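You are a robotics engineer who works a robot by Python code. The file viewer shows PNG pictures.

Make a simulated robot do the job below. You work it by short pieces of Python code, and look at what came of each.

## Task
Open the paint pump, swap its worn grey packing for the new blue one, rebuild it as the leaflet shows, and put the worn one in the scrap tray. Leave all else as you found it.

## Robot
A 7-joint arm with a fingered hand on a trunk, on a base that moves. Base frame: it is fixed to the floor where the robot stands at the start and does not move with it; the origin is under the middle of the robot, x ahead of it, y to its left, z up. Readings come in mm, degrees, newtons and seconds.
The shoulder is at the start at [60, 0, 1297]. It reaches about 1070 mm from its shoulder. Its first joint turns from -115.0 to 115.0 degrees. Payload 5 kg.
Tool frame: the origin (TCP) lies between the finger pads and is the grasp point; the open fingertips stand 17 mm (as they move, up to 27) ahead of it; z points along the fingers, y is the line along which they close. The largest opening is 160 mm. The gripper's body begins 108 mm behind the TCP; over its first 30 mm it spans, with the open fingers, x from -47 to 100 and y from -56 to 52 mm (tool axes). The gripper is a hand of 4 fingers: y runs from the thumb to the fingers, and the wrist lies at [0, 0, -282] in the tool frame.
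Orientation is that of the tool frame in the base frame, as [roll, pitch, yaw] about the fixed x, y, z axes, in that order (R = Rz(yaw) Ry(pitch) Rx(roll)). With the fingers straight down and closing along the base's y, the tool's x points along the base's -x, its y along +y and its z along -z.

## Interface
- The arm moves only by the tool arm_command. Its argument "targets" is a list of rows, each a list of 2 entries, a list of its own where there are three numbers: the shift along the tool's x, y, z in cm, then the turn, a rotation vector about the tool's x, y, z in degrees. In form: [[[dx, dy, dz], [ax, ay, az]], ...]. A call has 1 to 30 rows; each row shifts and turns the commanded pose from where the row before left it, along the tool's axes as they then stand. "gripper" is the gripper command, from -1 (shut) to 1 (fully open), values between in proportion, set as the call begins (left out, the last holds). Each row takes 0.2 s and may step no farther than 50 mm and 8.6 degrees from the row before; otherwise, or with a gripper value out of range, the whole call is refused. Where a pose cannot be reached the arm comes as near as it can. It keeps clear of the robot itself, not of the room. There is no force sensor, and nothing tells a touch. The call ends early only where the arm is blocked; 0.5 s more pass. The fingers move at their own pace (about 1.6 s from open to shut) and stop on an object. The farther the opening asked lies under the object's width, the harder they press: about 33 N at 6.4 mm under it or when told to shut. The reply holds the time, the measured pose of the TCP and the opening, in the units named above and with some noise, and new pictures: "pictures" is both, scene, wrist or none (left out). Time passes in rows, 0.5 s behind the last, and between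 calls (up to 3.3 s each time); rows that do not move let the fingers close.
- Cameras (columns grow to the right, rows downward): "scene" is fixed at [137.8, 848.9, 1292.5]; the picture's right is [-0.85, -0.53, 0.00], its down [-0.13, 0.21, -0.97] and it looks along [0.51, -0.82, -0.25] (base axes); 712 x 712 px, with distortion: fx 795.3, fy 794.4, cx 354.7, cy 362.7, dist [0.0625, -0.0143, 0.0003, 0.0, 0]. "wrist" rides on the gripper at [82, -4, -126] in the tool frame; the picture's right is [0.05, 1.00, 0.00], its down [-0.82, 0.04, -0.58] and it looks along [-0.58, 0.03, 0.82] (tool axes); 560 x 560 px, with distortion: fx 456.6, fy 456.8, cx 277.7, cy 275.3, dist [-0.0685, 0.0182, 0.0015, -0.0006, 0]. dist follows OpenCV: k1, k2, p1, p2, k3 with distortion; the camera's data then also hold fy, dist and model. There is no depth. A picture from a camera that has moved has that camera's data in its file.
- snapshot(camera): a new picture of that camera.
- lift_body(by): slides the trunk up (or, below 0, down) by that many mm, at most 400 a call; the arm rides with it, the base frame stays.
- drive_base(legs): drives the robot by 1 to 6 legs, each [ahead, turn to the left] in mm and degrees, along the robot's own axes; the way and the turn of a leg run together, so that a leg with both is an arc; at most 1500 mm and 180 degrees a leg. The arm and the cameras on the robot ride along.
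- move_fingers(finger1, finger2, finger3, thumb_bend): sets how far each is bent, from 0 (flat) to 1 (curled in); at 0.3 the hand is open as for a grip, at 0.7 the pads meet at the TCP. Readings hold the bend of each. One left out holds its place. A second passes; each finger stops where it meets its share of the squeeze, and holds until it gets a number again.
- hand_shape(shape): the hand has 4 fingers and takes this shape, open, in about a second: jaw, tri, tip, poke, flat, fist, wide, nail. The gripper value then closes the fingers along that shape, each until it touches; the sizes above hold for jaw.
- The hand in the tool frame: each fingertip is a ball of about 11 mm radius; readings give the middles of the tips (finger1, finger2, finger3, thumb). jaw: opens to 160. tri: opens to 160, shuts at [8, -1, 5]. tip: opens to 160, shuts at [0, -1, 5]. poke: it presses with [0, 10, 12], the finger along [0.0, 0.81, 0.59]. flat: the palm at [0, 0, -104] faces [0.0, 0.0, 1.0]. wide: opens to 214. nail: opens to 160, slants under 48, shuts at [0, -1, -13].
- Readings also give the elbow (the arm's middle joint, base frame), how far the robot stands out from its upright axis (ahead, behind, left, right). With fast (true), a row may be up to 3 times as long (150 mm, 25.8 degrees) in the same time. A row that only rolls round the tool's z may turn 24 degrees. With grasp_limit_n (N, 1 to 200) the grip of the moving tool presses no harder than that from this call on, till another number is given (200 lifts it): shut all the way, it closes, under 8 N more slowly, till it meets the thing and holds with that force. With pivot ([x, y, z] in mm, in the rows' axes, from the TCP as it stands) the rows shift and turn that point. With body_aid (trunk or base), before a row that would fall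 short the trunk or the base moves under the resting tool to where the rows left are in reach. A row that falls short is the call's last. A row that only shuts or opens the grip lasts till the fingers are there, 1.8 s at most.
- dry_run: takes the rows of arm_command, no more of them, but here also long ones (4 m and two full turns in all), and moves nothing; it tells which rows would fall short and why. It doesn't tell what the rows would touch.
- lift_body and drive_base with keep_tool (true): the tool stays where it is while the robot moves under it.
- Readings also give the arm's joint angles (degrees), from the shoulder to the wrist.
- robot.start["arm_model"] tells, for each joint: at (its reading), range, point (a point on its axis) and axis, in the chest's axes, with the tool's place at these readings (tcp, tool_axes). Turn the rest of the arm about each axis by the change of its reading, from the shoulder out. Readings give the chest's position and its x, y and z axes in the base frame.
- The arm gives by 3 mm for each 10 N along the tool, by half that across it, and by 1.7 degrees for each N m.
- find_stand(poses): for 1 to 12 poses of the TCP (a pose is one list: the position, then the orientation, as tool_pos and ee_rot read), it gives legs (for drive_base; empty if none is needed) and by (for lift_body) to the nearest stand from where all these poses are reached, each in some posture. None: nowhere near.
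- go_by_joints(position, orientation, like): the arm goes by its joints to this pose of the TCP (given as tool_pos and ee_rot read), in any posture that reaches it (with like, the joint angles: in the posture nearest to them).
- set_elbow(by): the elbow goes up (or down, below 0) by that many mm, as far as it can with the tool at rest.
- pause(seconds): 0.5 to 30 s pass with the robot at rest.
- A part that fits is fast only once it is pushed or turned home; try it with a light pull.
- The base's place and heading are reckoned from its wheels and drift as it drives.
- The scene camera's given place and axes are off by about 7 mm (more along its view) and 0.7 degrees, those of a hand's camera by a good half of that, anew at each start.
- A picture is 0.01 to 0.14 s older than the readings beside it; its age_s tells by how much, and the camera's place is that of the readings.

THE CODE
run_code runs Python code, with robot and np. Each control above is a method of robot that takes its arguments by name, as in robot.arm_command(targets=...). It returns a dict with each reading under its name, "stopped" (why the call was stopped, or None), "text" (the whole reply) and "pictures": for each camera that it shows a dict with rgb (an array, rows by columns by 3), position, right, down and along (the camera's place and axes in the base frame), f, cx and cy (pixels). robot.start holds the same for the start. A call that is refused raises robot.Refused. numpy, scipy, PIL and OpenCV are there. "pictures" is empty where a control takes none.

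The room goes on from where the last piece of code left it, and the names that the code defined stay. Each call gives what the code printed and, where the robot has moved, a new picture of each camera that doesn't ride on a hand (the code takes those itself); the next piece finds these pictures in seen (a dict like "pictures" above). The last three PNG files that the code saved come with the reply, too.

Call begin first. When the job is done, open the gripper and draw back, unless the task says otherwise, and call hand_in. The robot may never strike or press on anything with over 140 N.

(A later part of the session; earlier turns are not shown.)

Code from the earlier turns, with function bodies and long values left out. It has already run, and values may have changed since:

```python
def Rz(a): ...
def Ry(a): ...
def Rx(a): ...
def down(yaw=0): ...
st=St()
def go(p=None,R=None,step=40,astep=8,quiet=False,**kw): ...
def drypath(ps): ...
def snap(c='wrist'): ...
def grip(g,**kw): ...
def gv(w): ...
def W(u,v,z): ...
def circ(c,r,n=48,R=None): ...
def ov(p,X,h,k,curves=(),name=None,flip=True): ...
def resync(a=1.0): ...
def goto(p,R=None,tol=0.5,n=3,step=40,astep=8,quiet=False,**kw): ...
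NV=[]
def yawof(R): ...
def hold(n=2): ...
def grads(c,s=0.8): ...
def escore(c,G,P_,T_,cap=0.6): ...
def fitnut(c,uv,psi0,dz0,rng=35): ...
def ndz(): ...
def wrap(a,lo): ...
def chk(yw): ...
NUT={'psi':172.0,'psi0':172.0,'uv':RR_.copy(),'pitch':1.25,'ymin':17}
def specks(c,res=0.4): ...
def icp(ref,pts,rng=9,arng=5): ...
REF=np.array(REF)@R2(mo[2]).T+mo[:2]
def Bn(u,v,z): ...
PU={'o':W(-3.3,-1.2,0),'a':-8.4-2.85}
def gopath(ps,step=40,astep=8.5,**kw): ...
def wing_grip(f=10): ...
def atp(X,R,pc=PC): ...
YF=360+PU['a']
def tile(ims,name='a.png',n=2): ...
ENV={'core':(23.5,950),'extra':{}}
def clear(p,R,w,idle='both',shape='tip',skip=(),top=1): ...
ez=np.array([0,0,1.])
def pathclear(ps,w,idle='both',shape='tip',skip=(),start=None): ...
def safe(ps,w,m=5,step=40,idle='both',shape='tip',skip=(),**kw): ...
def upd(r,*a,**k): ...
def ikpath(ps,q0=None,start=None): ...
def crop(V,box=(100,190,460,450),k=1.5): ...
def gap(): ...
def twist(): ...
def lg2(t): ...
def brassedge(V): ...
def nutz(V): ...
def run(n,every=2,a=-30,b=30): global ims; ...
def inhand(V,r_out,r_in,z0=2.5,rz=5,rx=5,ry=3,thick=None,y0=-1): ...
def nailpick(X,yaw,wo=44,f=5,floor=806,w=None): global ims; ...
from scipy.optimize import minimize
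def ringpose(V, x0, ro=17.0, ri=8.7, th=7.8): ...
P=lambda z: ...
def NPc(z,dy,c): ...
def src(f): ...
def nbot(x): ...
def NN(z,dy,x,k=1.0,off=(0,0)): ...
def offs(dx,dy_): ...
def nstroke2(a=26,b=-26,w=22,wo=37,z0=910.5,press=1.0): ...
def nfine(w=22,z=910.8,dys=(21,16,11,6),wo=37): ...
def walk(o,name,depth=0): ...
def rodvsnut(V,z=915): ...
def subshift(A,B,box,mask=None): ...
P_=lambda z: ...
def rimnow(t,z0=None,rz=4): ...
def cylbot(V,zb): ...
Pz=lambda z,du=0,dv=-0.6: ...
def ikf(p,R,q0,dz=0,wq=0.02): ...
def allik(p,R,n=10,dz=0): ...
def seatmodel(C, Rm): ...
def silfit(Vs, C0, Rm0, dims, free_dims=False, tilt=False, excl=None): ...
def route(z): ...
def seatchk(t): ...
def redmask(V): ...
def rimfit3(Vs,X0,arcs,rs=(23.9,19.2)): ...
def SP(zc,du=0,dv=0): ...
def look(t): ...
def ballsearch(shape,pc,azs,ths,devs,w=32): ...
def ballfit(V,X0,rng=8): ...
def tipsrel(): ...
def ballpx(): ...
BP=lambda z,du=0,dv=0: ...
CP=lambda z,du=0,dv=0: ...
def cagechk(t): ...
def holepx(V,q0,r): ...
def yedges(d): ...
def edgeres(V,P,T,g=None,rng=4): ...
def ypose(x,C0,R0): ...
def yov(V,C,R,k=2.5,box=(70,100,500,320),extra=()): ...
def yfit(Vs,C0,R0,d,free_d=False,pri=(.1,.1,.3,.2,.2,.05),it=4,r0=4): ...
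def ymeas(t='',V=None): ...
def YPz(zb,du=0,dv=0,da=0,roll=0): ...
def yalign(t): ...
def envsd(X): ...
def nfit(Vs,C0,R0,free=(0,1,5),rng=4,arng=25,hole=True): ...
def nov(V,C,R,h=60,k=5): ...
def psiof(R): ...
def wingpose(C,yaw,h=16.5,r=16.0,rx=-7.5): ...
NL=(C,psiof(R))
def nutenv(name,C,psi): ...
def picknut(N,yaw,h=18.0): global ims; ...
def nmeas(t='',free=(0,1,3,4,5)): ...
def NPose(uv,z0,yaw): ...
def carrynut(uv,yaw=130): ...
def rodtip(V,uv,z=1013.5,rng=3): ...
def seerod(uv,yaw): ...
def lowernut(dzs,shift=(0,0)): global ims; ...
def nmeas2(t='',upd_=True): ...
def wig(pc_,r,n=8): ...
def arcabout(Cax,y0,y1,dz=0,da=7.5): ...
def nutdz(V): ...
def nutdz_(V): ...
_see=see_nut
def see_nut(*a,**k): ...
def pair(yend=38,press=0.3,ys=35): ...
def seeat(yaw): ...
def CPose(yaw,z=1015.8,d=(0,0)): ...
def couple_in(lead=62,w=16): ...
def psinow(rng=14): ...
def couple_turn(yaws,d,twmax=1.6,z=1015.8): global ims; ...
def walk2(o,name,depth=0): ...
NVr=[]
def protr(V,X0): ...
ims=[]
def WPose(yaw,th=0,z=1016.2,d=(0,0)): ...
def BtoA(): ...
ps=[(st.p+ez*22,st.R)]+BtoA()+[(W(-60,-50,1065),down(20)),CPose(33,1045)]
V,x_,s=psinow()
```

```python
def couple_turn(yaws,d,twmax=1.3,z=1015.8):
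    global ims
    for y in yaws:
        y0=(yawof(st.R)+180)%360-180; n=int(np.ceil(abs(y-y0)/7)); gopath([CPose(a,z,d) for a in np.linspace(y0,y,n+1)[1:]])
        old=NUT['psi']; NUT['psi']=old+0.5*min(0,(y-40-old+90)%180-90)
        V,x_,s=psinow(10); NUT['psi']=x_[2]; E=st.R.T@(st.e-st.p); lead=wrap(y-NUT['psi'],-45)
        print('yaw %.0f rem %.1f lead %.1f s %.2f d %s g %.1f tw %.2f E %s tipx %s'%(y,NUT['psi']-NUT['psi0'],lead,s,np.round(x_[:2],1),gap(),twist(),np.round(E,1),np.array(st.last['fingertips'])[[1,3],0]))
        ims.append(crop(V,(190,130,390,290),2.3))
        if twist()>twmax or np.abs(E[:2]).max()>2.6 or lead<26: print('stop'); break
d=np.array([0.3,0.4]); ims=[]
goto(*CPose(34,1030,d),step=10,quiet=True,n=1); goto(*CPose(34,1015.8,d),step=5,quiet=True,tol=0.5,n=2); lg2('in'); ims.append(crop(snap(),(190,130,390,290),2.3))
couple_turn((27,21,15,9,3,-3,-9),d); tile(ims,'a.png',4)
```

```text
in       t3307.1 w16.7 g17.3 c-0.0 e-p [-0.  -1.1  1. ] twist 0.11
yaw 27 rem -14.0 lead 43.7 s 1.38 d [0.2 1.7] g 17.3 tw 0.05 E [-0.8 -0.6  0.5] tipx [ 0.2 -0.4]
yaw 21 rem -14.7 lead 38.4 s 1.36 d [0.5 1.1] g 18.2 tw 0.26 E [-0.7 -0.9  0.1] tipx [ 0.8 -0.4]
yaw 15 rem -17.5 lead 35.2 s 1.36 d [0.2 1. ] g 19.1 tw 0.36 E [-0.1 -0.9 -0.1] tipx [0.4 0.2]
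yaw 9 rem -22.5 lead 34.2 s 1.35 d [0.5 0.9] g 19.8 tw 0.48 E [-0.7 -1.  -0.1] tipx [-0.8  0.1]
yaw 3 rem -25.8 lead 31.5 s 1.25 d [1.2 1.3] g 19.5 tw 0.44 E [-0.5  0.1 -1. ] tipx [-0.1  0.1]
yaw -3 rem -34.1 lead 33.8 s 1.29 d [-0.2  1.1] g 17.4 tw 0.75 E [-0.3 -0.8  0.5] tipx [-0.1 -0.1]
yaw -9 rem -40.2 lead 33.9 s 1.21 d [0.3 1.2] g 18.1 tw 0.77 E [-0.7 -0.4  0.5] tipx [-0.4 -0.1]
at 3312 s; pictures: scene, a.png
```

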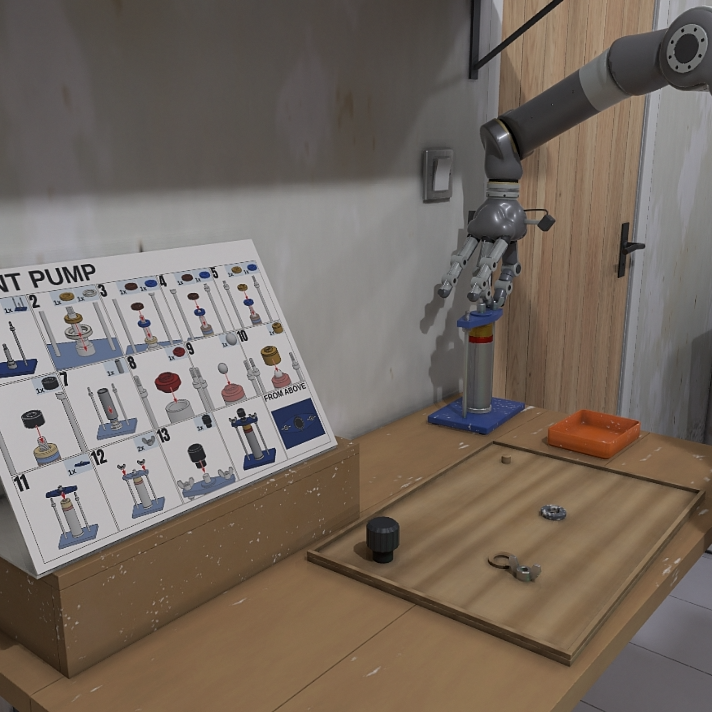

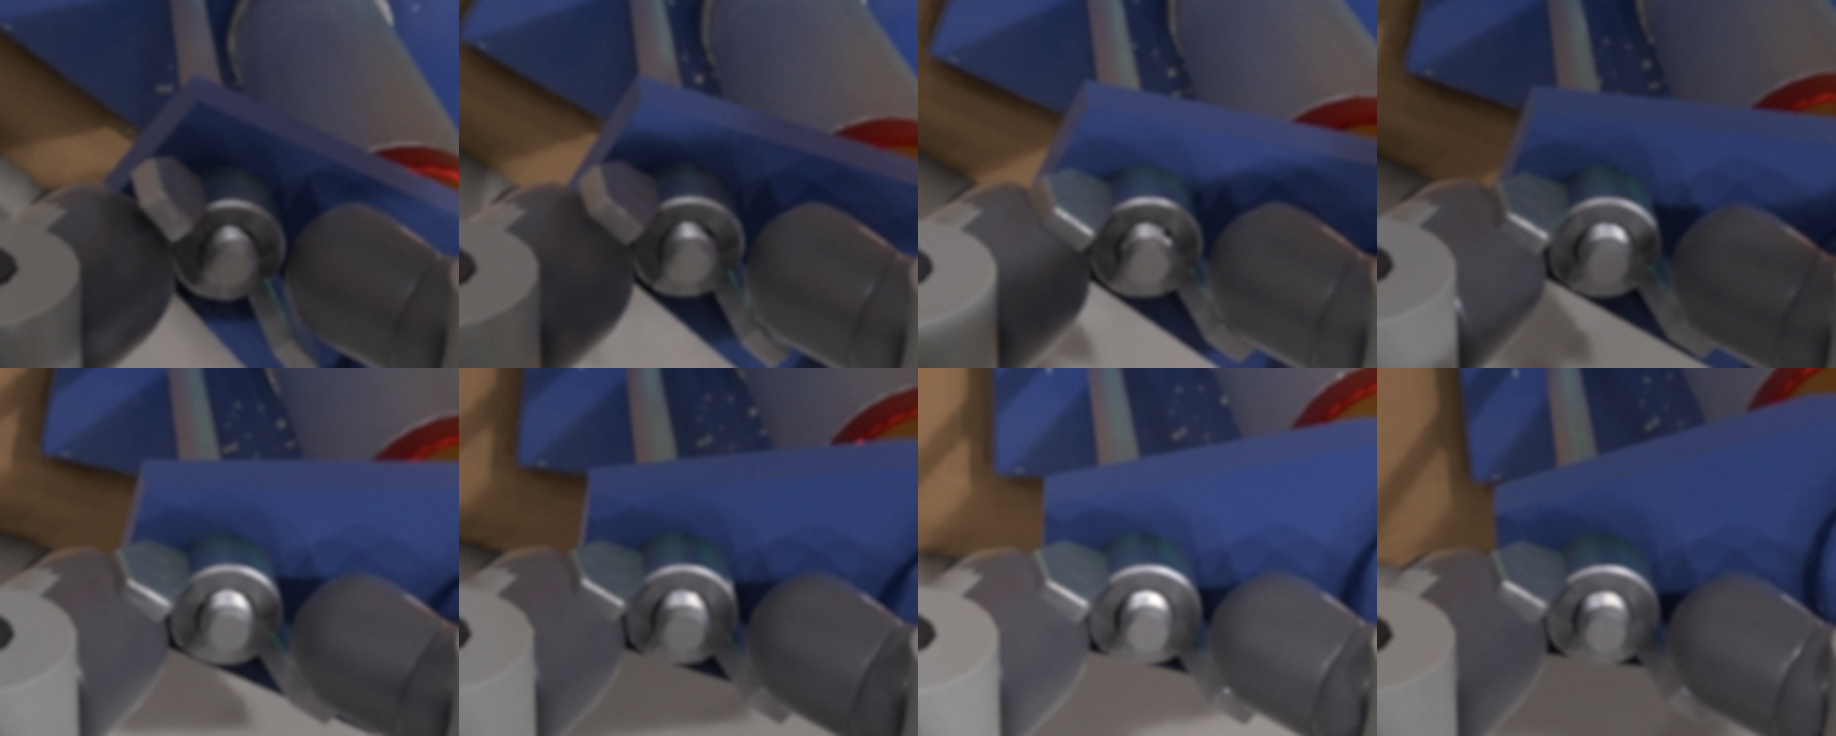

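```python
ims=[]
couple_turn((-15,-21,-27),d)
tile(ims,3) if False else None
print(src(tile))
```

```text
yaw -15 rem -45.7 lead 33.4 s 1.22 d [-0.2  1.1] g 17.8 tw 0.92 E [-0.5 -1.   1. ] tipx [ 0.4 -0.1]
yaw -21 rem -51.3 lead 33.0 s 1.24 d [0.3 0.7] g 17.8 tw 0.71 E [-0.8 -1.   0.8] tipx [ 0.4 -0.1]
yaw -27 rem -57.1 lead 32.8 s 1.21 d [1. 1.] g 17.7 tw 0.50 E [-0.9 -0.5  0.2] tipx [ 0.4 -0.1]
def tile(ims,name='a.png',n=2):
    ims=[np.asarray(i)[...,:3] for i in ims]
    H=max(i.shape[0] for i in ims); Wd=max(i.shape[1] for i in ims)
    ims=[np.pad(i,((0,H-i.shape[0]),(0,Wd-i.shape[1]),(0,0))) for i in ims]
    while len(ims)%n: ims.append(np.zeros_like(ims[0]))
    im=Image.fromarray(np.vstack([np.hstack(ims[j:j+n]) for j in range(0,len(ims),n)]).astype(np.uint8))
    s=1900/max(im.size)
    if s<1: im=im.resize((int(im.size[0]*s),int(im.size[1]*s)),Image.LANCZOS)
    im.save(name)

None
at 3314 s; pictures: scene
```

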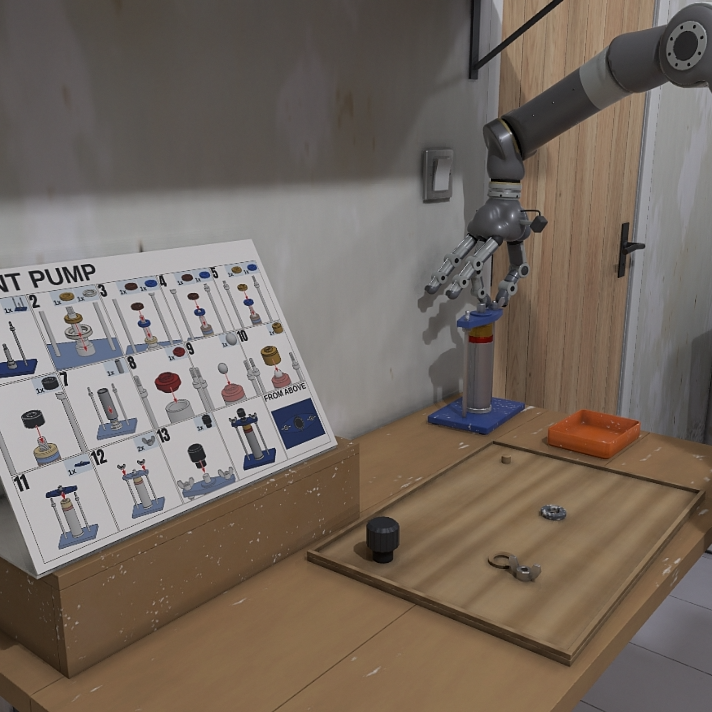

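```python
V=snap(); print(icp(REF,specks(V),4,3)); 
tile(ims+[V['rgb']],'a.png',2); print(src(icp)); print(PU)
```

```text
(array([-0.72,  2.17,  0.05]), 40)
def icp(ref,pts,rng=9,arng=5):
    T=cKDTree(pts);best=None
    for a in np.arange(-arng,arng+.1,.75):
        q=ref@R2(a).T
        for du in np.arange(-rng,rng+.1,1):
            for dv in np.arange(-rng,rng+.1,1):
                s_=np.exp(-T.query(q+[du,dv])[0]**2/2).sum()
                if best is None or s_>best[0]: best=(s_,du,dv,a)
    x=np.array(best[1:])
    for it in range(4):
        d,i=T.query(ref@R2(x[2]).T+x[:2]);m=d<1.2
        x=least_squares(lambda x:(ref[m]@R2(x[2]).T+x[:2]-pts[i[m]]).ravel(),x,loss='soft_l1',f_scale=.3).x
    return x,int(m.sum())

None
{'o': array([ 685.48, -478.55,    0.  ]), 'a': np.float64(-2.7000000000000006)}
at 3314 s; pictures: a.png
```

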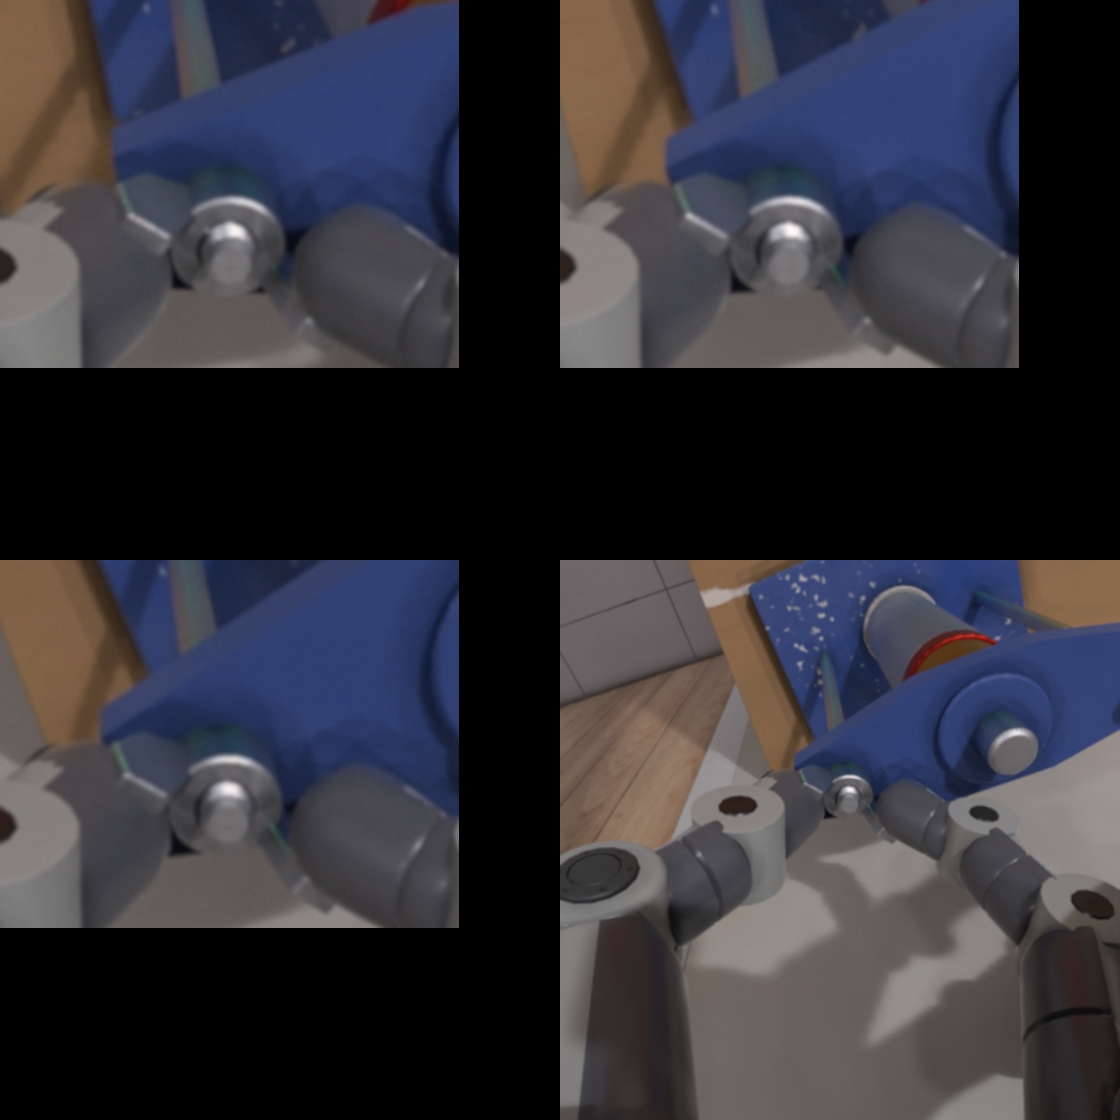

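```python
ims=[]
gopath([CPose(a,1015.8,d) for a in (-21,-14,-7,0)])
hold(1); V,x_,s=psinow(14); print('after release rem',x_[2]-NUT['psi0'],x_[:2],s,twist(),gap()); NUT['psi']=x_[2]
ims.append(crop(V,(190,130,390,290),2.3))
go(*CPose(0,1030,d),step=8,quiet=True); go(*CPose(0,1042,d),step=12,quiet=True); hold(1)
V=snap(); ims.append(V['rgb']); print(icp(REF,specks(V),4,3)); print(NUT['pitch'],ndz(),NUT['psi'],NUT['psi0'],NUT['uv'])
tile(ims,'a.png',2); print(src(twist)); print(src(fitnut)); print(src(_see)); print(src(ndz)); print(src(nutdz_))
```

```text
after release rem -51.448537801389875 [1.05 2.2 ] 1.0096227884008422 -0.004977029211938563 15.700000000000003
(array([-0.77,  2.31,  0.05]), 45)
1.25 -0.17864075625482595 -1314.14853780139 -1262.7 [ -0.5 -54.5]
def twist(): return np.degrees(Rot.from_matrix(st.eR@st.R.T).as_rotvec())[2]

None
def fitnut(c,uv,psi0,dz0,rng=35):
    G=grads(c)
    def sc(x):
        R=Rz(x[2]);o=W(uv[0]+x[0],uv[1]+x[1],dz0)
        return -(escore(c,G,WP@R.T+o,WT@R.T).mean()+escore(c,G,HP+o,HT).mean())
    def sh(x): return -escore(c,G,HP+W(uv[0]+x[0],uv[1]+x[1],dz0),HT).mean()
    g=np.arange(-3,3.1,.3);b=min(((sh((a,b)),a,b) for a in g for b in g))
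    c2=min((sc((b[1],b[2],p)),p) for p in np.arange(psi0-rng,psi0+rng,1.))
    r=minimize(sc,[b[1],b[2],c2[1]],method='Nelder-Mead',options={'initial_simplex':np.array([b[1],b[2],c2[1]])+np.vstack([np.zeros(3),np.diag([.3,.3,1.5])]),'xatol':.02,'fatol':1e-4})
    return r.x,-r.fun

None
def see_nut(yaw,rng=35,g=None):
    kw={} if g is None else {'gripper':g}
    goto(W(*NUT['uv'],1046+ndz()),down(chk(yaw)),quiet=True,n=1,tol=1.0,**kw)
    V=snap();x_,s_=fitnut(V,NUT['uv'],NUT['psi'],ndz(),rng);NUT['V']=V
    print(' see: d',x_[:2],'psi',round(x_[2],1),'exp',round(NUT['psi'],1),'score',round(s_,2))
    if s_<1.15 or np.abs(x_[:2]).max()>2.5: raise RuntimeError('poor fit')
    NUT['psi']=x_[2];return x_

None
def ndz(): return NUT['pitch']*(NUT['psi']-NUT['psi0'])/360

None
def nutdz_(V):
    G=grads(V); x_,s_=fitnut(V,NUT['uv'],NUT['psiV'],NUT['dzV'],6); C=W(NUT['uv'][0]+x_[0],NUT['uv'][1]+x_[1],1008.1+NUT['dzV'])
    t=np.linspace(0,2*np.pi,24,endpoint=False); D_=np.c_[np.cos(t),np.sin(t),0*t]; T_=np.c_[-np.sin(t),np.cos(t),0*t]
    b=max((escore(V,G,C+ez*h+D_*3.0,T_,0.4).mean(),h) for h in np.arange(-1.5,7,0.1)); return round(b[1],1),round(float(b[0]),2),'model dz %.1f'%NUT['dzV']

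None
at 3317 s; pictures: scene, a.png
```

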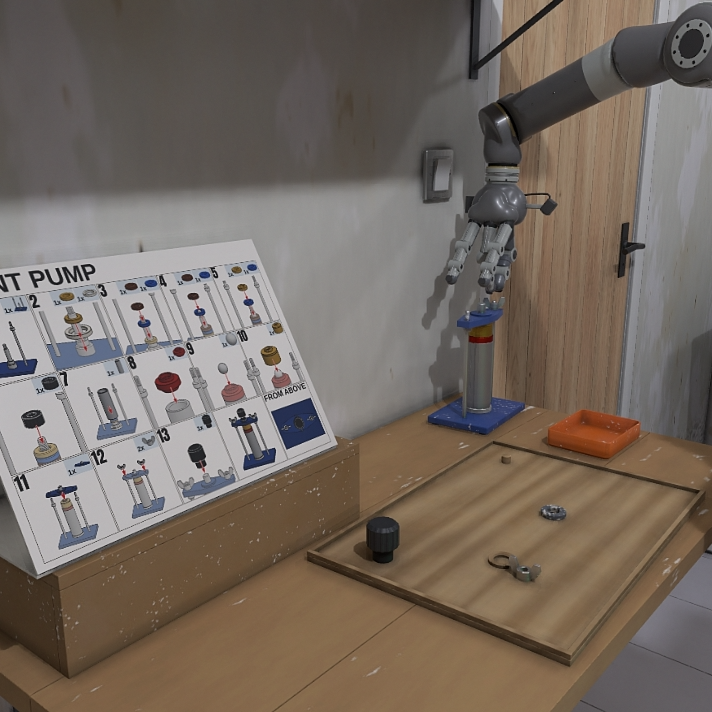

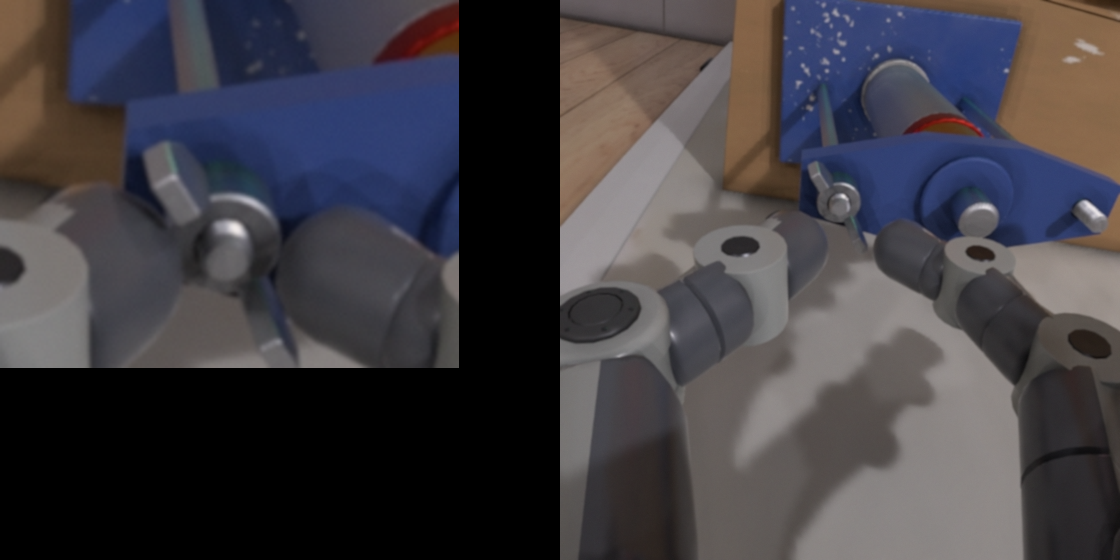

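```python
x_,s=fitnut(V,NUT['uv'],NUT['psi'],0,14); print(x_, x_[2]-NUT['psi0'], s)
NUT['psi']=x_[2]; NUTR={k:NUT[k] for k in NUT if k in ('psi','psi0','uv','pitch','ymin')}; print(NUTR, list(NUT.keys()))
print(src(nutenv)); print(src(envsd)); print({k:(v if not isinstance(v,dict) else list(v.keys())) for k,v in ENV.items()})
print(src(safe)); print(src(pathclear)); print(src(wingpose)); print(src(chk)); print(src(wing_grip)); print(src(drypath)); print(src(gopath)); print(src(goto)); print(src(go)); print(NL)
```

```text
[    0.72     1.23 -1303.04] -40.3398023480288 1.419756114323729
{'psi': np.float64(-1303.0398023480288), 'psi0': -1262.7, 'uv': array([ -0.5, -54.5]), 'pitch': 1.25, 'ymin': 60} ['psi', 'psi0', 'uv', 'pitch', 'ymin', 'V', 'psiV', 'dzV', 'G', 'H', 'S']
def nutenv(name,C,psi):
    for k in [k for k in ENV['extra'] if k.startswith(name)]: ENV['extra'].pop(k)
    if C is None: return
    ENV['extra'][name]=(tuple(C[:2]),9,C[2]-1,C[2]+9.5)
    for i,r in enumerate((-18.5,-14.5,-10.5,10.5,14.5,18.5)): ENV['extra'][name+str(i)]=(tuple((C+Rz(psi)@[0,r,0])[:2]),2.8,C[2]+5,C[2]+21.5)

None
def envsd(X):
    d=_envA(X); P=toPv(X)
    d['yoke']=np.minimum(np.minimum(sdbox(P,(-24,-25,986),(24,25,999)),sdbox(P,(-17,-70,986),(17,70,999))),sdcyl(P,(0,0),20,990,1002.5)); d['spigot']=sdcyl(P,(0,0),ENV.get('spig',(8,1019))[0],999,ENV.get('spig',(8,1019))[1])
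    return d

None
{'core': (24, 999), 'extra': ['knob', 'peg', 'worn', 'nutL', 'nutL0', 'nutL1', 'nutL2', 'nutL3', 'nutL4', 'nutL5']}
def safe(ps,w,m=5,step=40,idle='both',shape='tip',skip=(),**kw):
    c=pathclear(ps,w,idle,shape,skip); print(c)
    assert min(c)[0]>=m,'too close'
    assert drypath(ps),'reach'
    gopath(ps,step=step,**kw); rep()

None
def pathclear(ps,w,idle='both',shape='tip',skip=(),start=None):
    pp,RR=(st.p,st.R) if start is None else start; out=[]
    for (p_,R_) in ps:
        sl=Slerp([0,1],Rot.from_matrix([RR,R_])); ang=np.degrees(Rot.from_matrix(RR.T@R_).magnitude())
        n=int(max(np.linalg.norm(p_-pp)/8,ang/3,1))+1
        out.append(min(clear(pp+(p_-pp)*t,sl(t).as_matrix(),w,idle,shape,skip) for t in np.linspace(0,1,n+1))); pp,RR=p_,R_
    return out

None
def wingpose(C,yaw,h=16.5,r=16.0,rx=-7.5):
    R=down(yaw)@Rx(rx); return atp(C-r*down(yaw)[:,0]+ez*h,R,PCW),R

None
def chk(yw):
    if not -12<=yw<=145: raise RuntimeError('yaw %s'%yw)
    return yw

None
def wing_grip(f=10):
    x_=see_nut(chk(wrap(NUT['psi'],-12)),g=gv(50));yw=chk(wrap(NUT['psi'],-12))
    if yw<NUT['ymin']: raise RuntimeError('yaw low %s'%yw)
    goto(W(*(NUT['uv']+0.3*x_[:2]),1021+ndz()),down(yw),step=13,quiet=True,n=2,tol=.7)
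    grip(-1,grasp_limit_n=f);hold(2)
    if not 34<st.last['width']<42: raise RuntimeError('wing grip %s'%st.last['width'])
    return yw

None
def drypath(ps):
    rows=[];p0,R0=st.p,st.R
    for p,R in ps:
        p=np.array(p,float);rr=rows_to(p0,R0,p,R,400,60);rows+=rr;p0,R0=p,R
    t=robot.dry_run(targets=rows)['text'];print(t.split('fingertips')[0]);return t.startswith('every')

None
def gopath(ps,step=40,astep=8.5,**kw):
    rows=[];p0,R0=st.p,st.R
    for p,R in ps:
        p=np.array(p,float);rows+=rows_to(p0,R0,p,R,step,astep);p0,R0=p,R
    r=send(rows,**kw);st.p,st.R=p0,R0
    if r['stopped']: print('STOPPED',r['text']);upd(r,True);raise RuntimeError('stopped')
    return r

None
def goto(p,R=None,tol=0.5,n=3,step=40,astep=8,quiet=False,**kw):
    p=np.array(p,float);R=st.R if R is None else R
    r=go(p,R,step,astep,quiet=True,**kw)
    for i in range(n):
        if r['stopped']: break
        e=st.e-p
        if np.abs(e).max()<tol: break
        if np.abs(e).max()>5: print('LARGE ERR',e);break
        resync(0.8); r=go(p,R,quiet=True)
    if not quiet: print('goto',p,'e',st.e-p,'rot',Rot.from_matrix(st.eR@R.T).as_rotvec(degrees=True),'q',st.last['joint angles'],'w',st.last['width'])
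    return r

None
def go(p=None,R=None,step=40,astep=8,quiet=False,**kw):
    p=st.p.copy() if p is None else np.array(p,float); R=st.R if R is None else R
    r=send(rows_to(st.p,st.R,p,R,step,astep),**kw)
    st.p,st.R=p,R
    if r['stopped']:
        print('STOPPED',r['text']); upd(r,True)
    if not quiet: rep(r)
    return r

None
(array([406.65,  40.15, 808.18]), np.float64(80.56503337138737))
at 3317 s; pictures: none, as the robot has not moved
```

```python
ims=[]
for k in range(3):
    upd(robot.pause(seconds=4)); V=snap(); x_,s=fitnut(V,NUT['uv'],NUT['psi'],0,20); print(x_[:2], x_[2]-NUT['psi0'], s); NUT['psi']=x_[2]; ims.append(crop(V,(200,130,360,270),3))
tile(ims,'a.png',3)
```

```text
[0.15 1.35] -40.33402515880107 1.417855585785711
[0.07 1.32] -40.35922374628353 1.4291455351619269
[0.12 1.33] -40.384951457853504 1.4325570101424887
at 3329 s; pictures: scene, a.png
```

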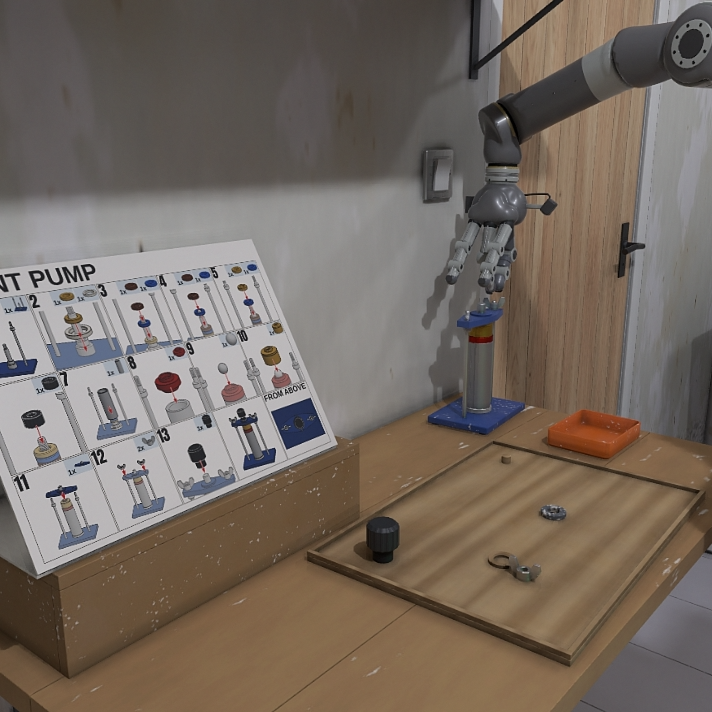

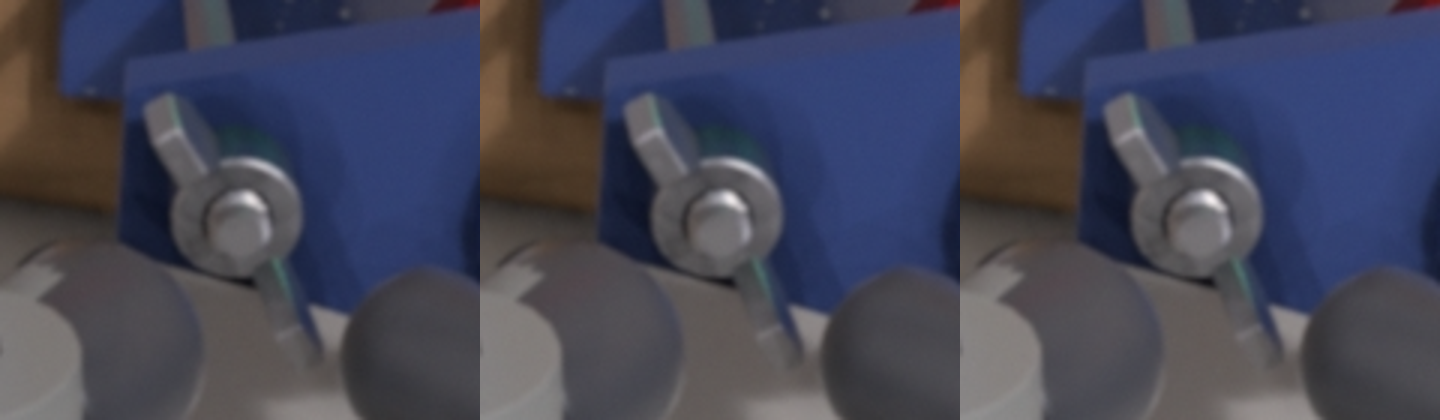

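```python
NUTR['psi']=NUT['psi']
nutenv('nutR',W(-0.6,-54.3,1000.0),NUTR['psi'])
p1=st.p+ez*25
pn,Rn=wingpose(np.r_[NL[0][:2],806.],170.6,17.8)
ps=[(p1,st.R.copy()),(W(-130,40,1070),down(YF)),(np.array([450,-100,1000.]),down(310)),(np.array([430,75,885.]),down(270)),(np.array([430,55,885.]),down(220)),(np.r_[pn[:2],885.],Rn)]
print(pathclear(ps,16)); print(drypath(ps+[(pn,Rn)]))
saveN={k:v for k,v in ENV['extra'].items() if k.startswith('nutL')}
nutenv('nutL',None,0); print(clear(pn,Rn,16,top=4)); ENV['extra'].update(saveN)
```

```text
[(9.6, 'nutR5', 'th_nail'), (29.2, 'nutR4', 'th_nail'), (99.8, 'leaflet', 'idle_nail'), (23.8, 'knob', 'idle_nail'), (18.3, 'knob', 'idle_nail'), (36.9, 'nutL0', 'f2_nail')]
every row is in reach

True
[(0.3, 'tray', 'th_nail'), (6.3, 'bench', 'th_nail'), (50.8, 'worn', 'idle_nail'), (114.5, 'knob', 'cam')]
at 3329 s; pictures: scene
```

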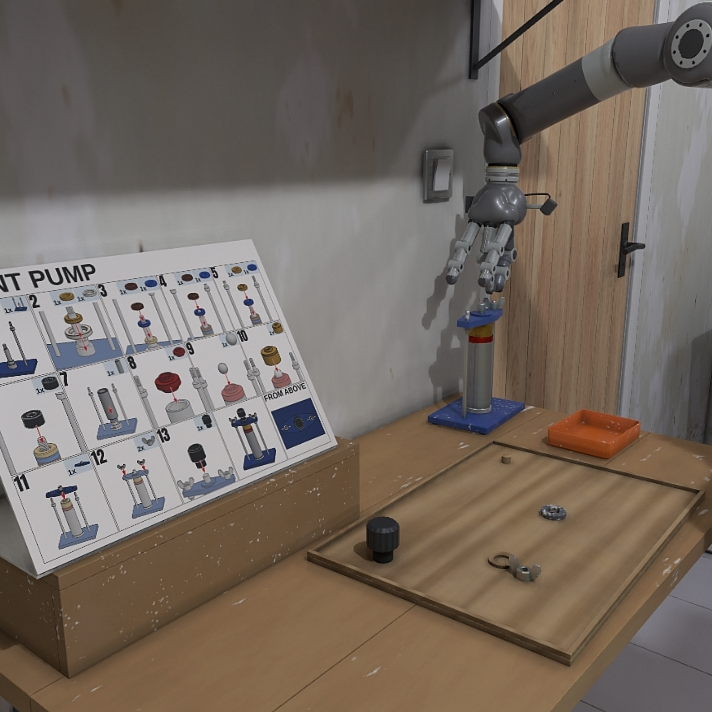

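```python
ps=[(p1,st.R.copy()),(W(-130,40,1070),down(YF)),(np.array([450,-100,1000.]),down(310)),(np.array([420,60,910.]),down(270)),(np.array([410,50,910.]),down(220)),(np.r_[pn[:2],890.],Rn)]
safe(ps,16,m=5,step=35,astep=8)
resync(0.9)
V=snap(); C2,R2_,s=nfit([V],np.r_[NL[0][:2],807.4],Rz(NL[1]),rng=3,arng=8); print('seen',C2,psiof(R2_),s)
tile([V['rgb'],nov(V,C2,R2_,70,4)],'a.png',2)
```

```text
[(9.6, 'nutR5', 'th_nail'), (29.2, 'nutR4', 'th_nail'), (99.8, 'leaflet', 'idle_nail'), (46.7, 'knob', 'idle_nail'), (46.2, 'knob', 'idle_nail'), (42.1, 'nutL3', 'th_nail')]
every row is in reach

t 3337.6 est [391.1   41.25 889.16] err [ 0.25 -1.38 -0.84] [-0.06 -0.15 -0.08] w 15.5 q [-74.1, 35.2, -27.0, 116.4, 5.4, 45.1, 117.8] elbz 1473.3 
seen [406.79  40.88 807.4 ] 81.27050445633172 2.2377659775319305
at 3338 s; pictures: scene, a.png
```

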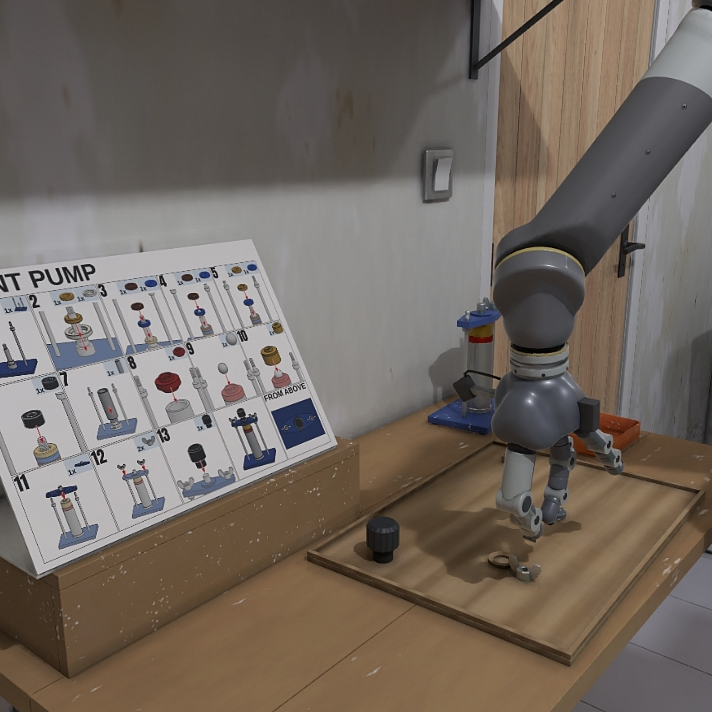

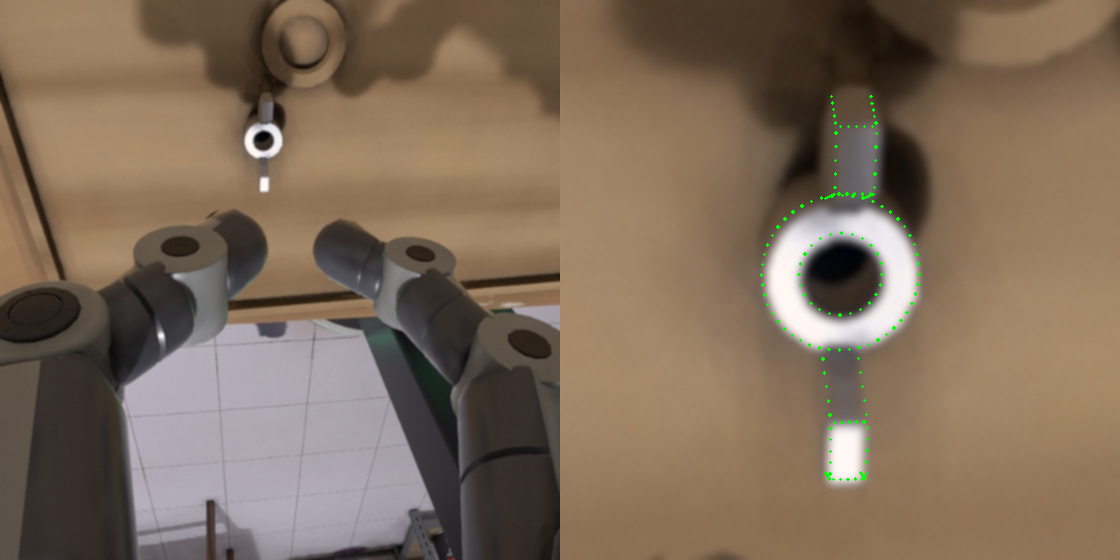

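```python
nutenv('nutL',None,0)
NL=(C2.copy(),psiof(R2_)); ims=[]
V=picknut(NL,171.2)
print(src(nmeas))
V,C,R=nmeas2('held')
ims.append(nov(V,C,R,70,4)); tile(ims,'a.png',3)
```

```text
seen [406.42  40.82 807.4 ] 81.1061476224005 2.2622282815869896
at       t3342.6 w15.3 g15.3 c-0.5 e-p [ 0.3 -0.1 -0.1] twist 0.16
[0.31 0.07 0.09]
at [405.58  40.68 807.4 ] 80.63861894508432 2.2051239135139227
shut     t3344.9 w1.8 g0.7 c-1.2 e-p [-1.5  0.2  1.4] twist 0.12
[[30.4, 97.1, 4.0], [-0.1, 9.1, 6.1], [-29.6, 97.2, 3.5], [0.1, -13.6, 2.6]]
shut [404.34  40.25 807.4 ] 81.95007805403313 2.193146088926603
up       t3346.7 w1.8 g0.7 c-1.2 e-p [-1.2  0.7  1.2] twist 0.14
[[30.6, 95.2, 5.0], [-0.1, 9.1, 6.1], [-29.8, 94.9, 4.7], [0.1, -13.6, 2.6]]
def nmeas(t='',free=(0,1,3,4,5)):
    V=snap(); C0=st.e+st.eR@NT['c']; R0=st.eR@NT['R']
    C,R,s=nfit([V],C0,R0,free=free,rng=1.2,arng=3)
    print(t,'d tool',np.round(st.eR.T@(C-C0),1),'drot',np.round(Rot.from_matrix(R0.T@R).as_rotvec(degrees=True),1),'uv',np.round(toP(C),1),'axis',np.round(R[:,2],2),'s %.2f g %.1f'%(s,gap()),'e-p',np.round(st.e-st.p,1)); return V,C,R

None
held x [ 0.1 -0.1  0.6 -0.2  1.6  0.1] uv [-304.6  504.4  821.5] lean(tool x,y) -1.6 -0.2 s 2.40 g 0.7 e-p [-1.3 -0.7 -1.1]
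at 3347 s; pictures: scene, a.png
```

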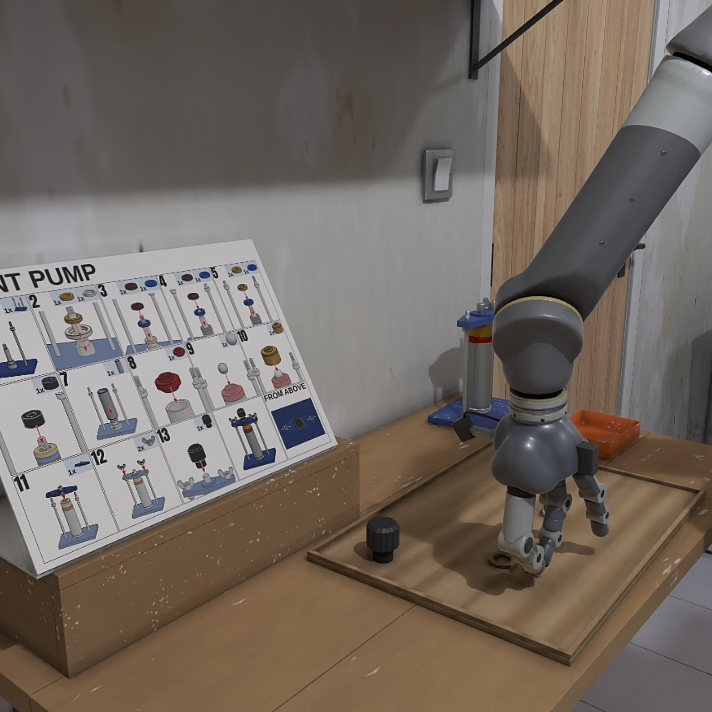

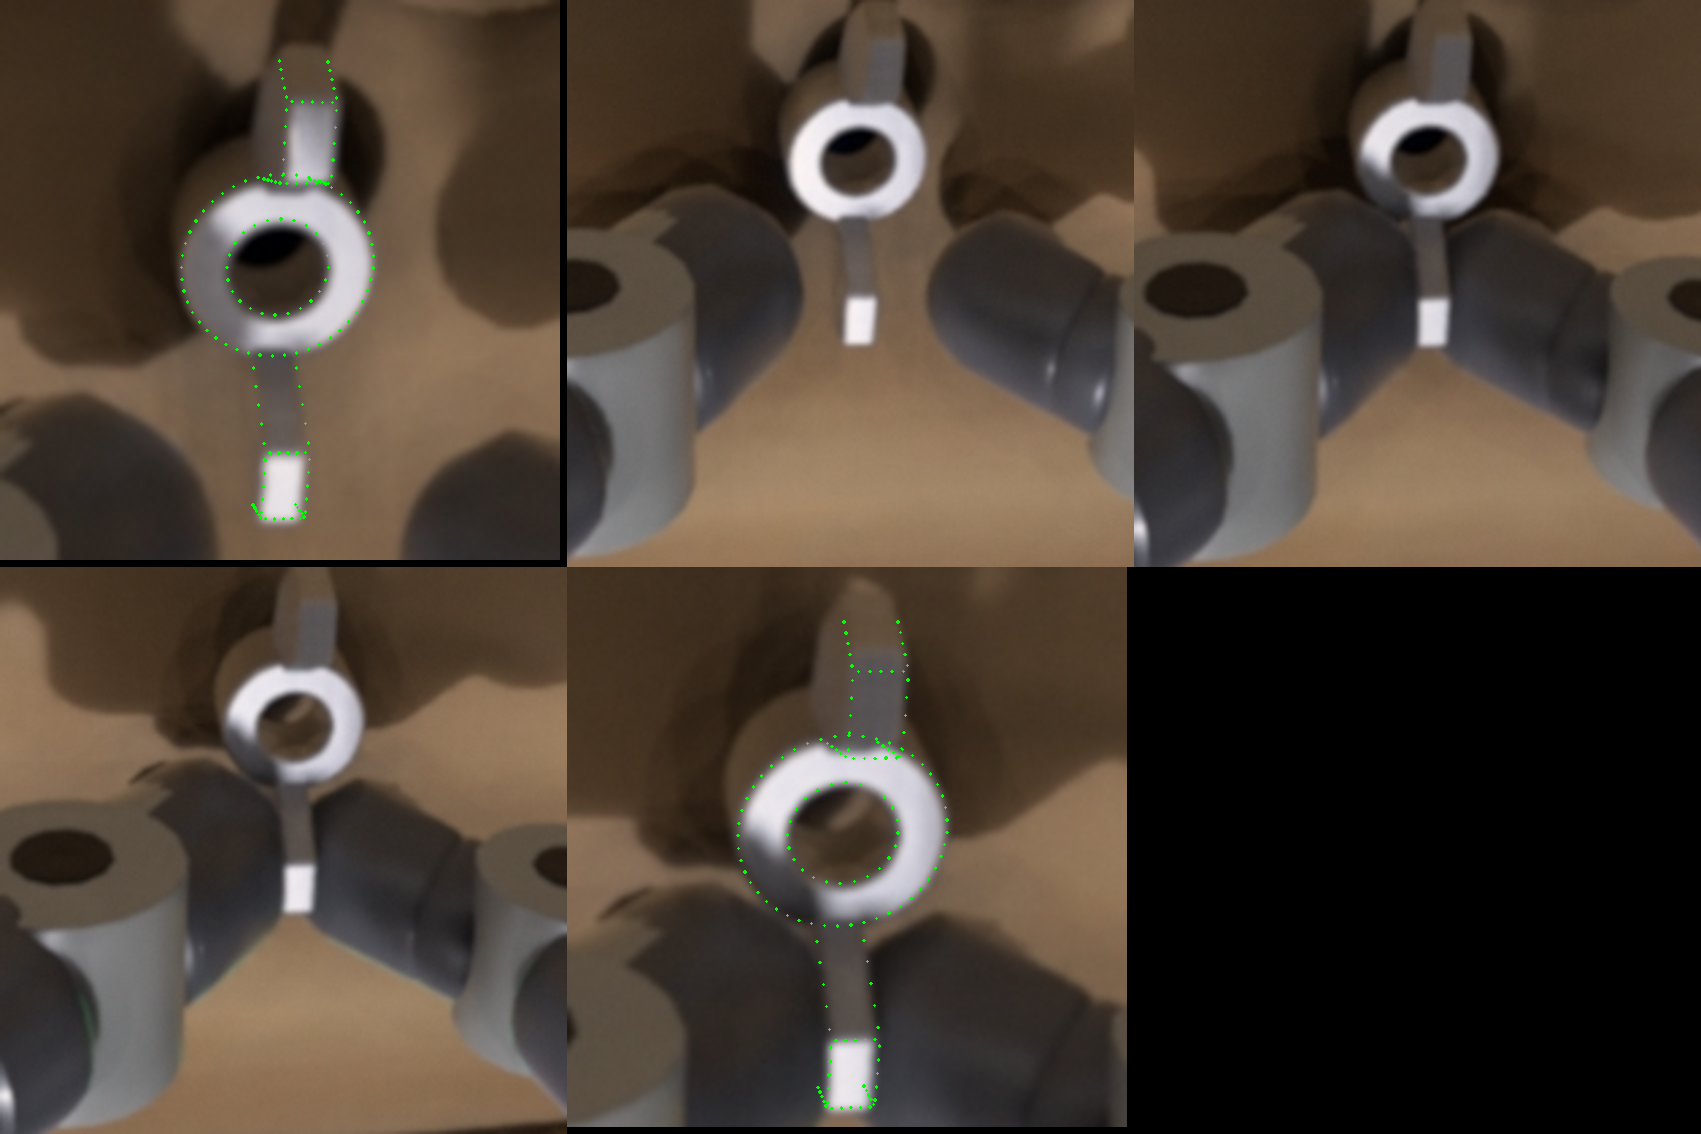

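```python
for yw in (130,110,85,60,42):
    print(yw, clear(*NPose((-0.7,55.7),1003,yw),2,'ext',skip=[('rodL','')],top=2), clear(*NPose((-0.7,55.7),1003,yw),2,'both',skip=[('rodL','')],top=3))
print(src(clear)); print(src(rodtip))
```

```text
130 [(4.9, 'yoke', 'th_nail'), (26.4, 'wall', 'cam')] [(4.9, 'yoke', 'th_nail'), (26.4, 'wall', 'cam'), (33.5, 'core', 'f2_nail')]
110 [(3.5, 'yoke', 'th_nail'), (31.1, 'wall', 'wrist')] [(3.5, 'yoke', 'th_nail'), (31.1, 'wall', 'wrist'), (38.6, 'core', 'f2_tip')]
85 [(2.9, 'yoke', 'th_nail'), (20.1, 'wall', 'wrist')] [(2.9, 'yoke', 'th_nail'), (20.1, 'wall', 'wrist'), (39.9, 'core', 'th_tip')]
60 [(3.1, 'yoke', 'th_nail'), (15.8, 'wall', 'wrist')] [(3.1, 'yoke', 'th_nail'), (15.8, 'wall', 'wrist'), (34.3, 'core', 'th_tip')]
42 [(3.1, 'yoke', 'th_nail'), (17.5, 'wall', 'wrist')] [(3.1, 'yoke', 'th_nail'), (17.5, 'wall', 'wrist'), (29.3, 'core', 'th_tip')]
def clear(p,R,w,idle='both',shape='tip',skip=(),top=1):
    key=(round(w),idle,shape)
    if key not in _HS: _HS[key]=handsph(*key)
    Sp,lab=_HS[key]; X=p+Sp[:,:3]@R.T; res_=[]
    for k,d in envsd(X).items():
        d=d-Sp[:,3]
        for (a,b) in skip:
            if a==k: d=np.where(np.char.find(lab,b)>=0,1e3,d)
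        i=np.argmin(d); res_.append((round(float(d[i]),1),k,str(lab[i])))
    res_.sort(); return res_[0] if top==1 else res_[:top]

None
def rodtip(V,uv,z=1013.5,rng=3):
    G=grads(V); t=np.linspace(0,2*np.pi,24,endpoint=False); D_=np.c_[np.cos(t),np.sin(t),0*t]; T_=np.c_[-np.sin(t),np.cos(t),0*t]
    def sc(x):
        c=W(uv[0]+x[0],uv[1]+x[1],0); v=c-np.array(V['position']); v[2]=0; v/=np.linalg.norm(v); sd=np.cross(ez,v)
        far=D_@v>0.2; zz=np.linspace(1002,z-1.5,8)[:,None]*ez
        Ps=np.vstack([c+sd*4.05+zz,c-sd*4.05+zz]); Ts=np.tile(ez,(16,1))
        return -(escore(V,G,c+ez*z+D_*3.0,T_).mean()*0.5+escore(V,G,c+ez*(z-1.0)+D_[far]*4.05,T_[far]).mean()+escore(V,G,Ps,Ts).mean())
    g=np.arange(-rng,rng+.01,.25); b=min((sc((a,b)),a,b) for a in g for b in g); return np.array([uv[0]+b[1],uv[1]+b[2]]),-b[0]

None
at 3347 s; pictures: none, as the robot has not moved
```

```python
carrynut((-0.7,55.7),130)
V0_,C,R=nmeas2('over')
V,tipL,ic=seerod((-0.7,55.7),130)
tile([V0_['rgb'],V['rgb'],crop(V,(180,90,400,310),2.5),nov(V0_,C,R,70,4)],'a.png',2)
```

```text
[(15.5, 'tray', 'th_nail'), (75.5, 'tray', 'th_nail'), (94.7, 'yoke', 'th_hub'), (26.4, 'wall', 'cam'), (19.2, 'rodL', 'th_nail')]
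every row is in reach

a d tool [ 0.2 -0.2 -0. ] drot [-0.  -0.   0.4] uv [-237.1  309.6  987.5] axis [-0.03  0.    1.  ] s 2.15 g 0.7 e-p [-2.  -2.6 -2. ]
over x [ 0.5  0.2  0.3  0.6  1.4 -0.4] uv [  -0.3   55.7 1026.9] lean(tool x,y) -1.2 0.8 s 2.30 g 0.7 e-p [ 0.1  0.2 -0.3]
tip [ 0.55 55.45] 1.81 icp [-0.7   0.56  0.13] 3
at 3358 s; pictures: scene, a.png
```

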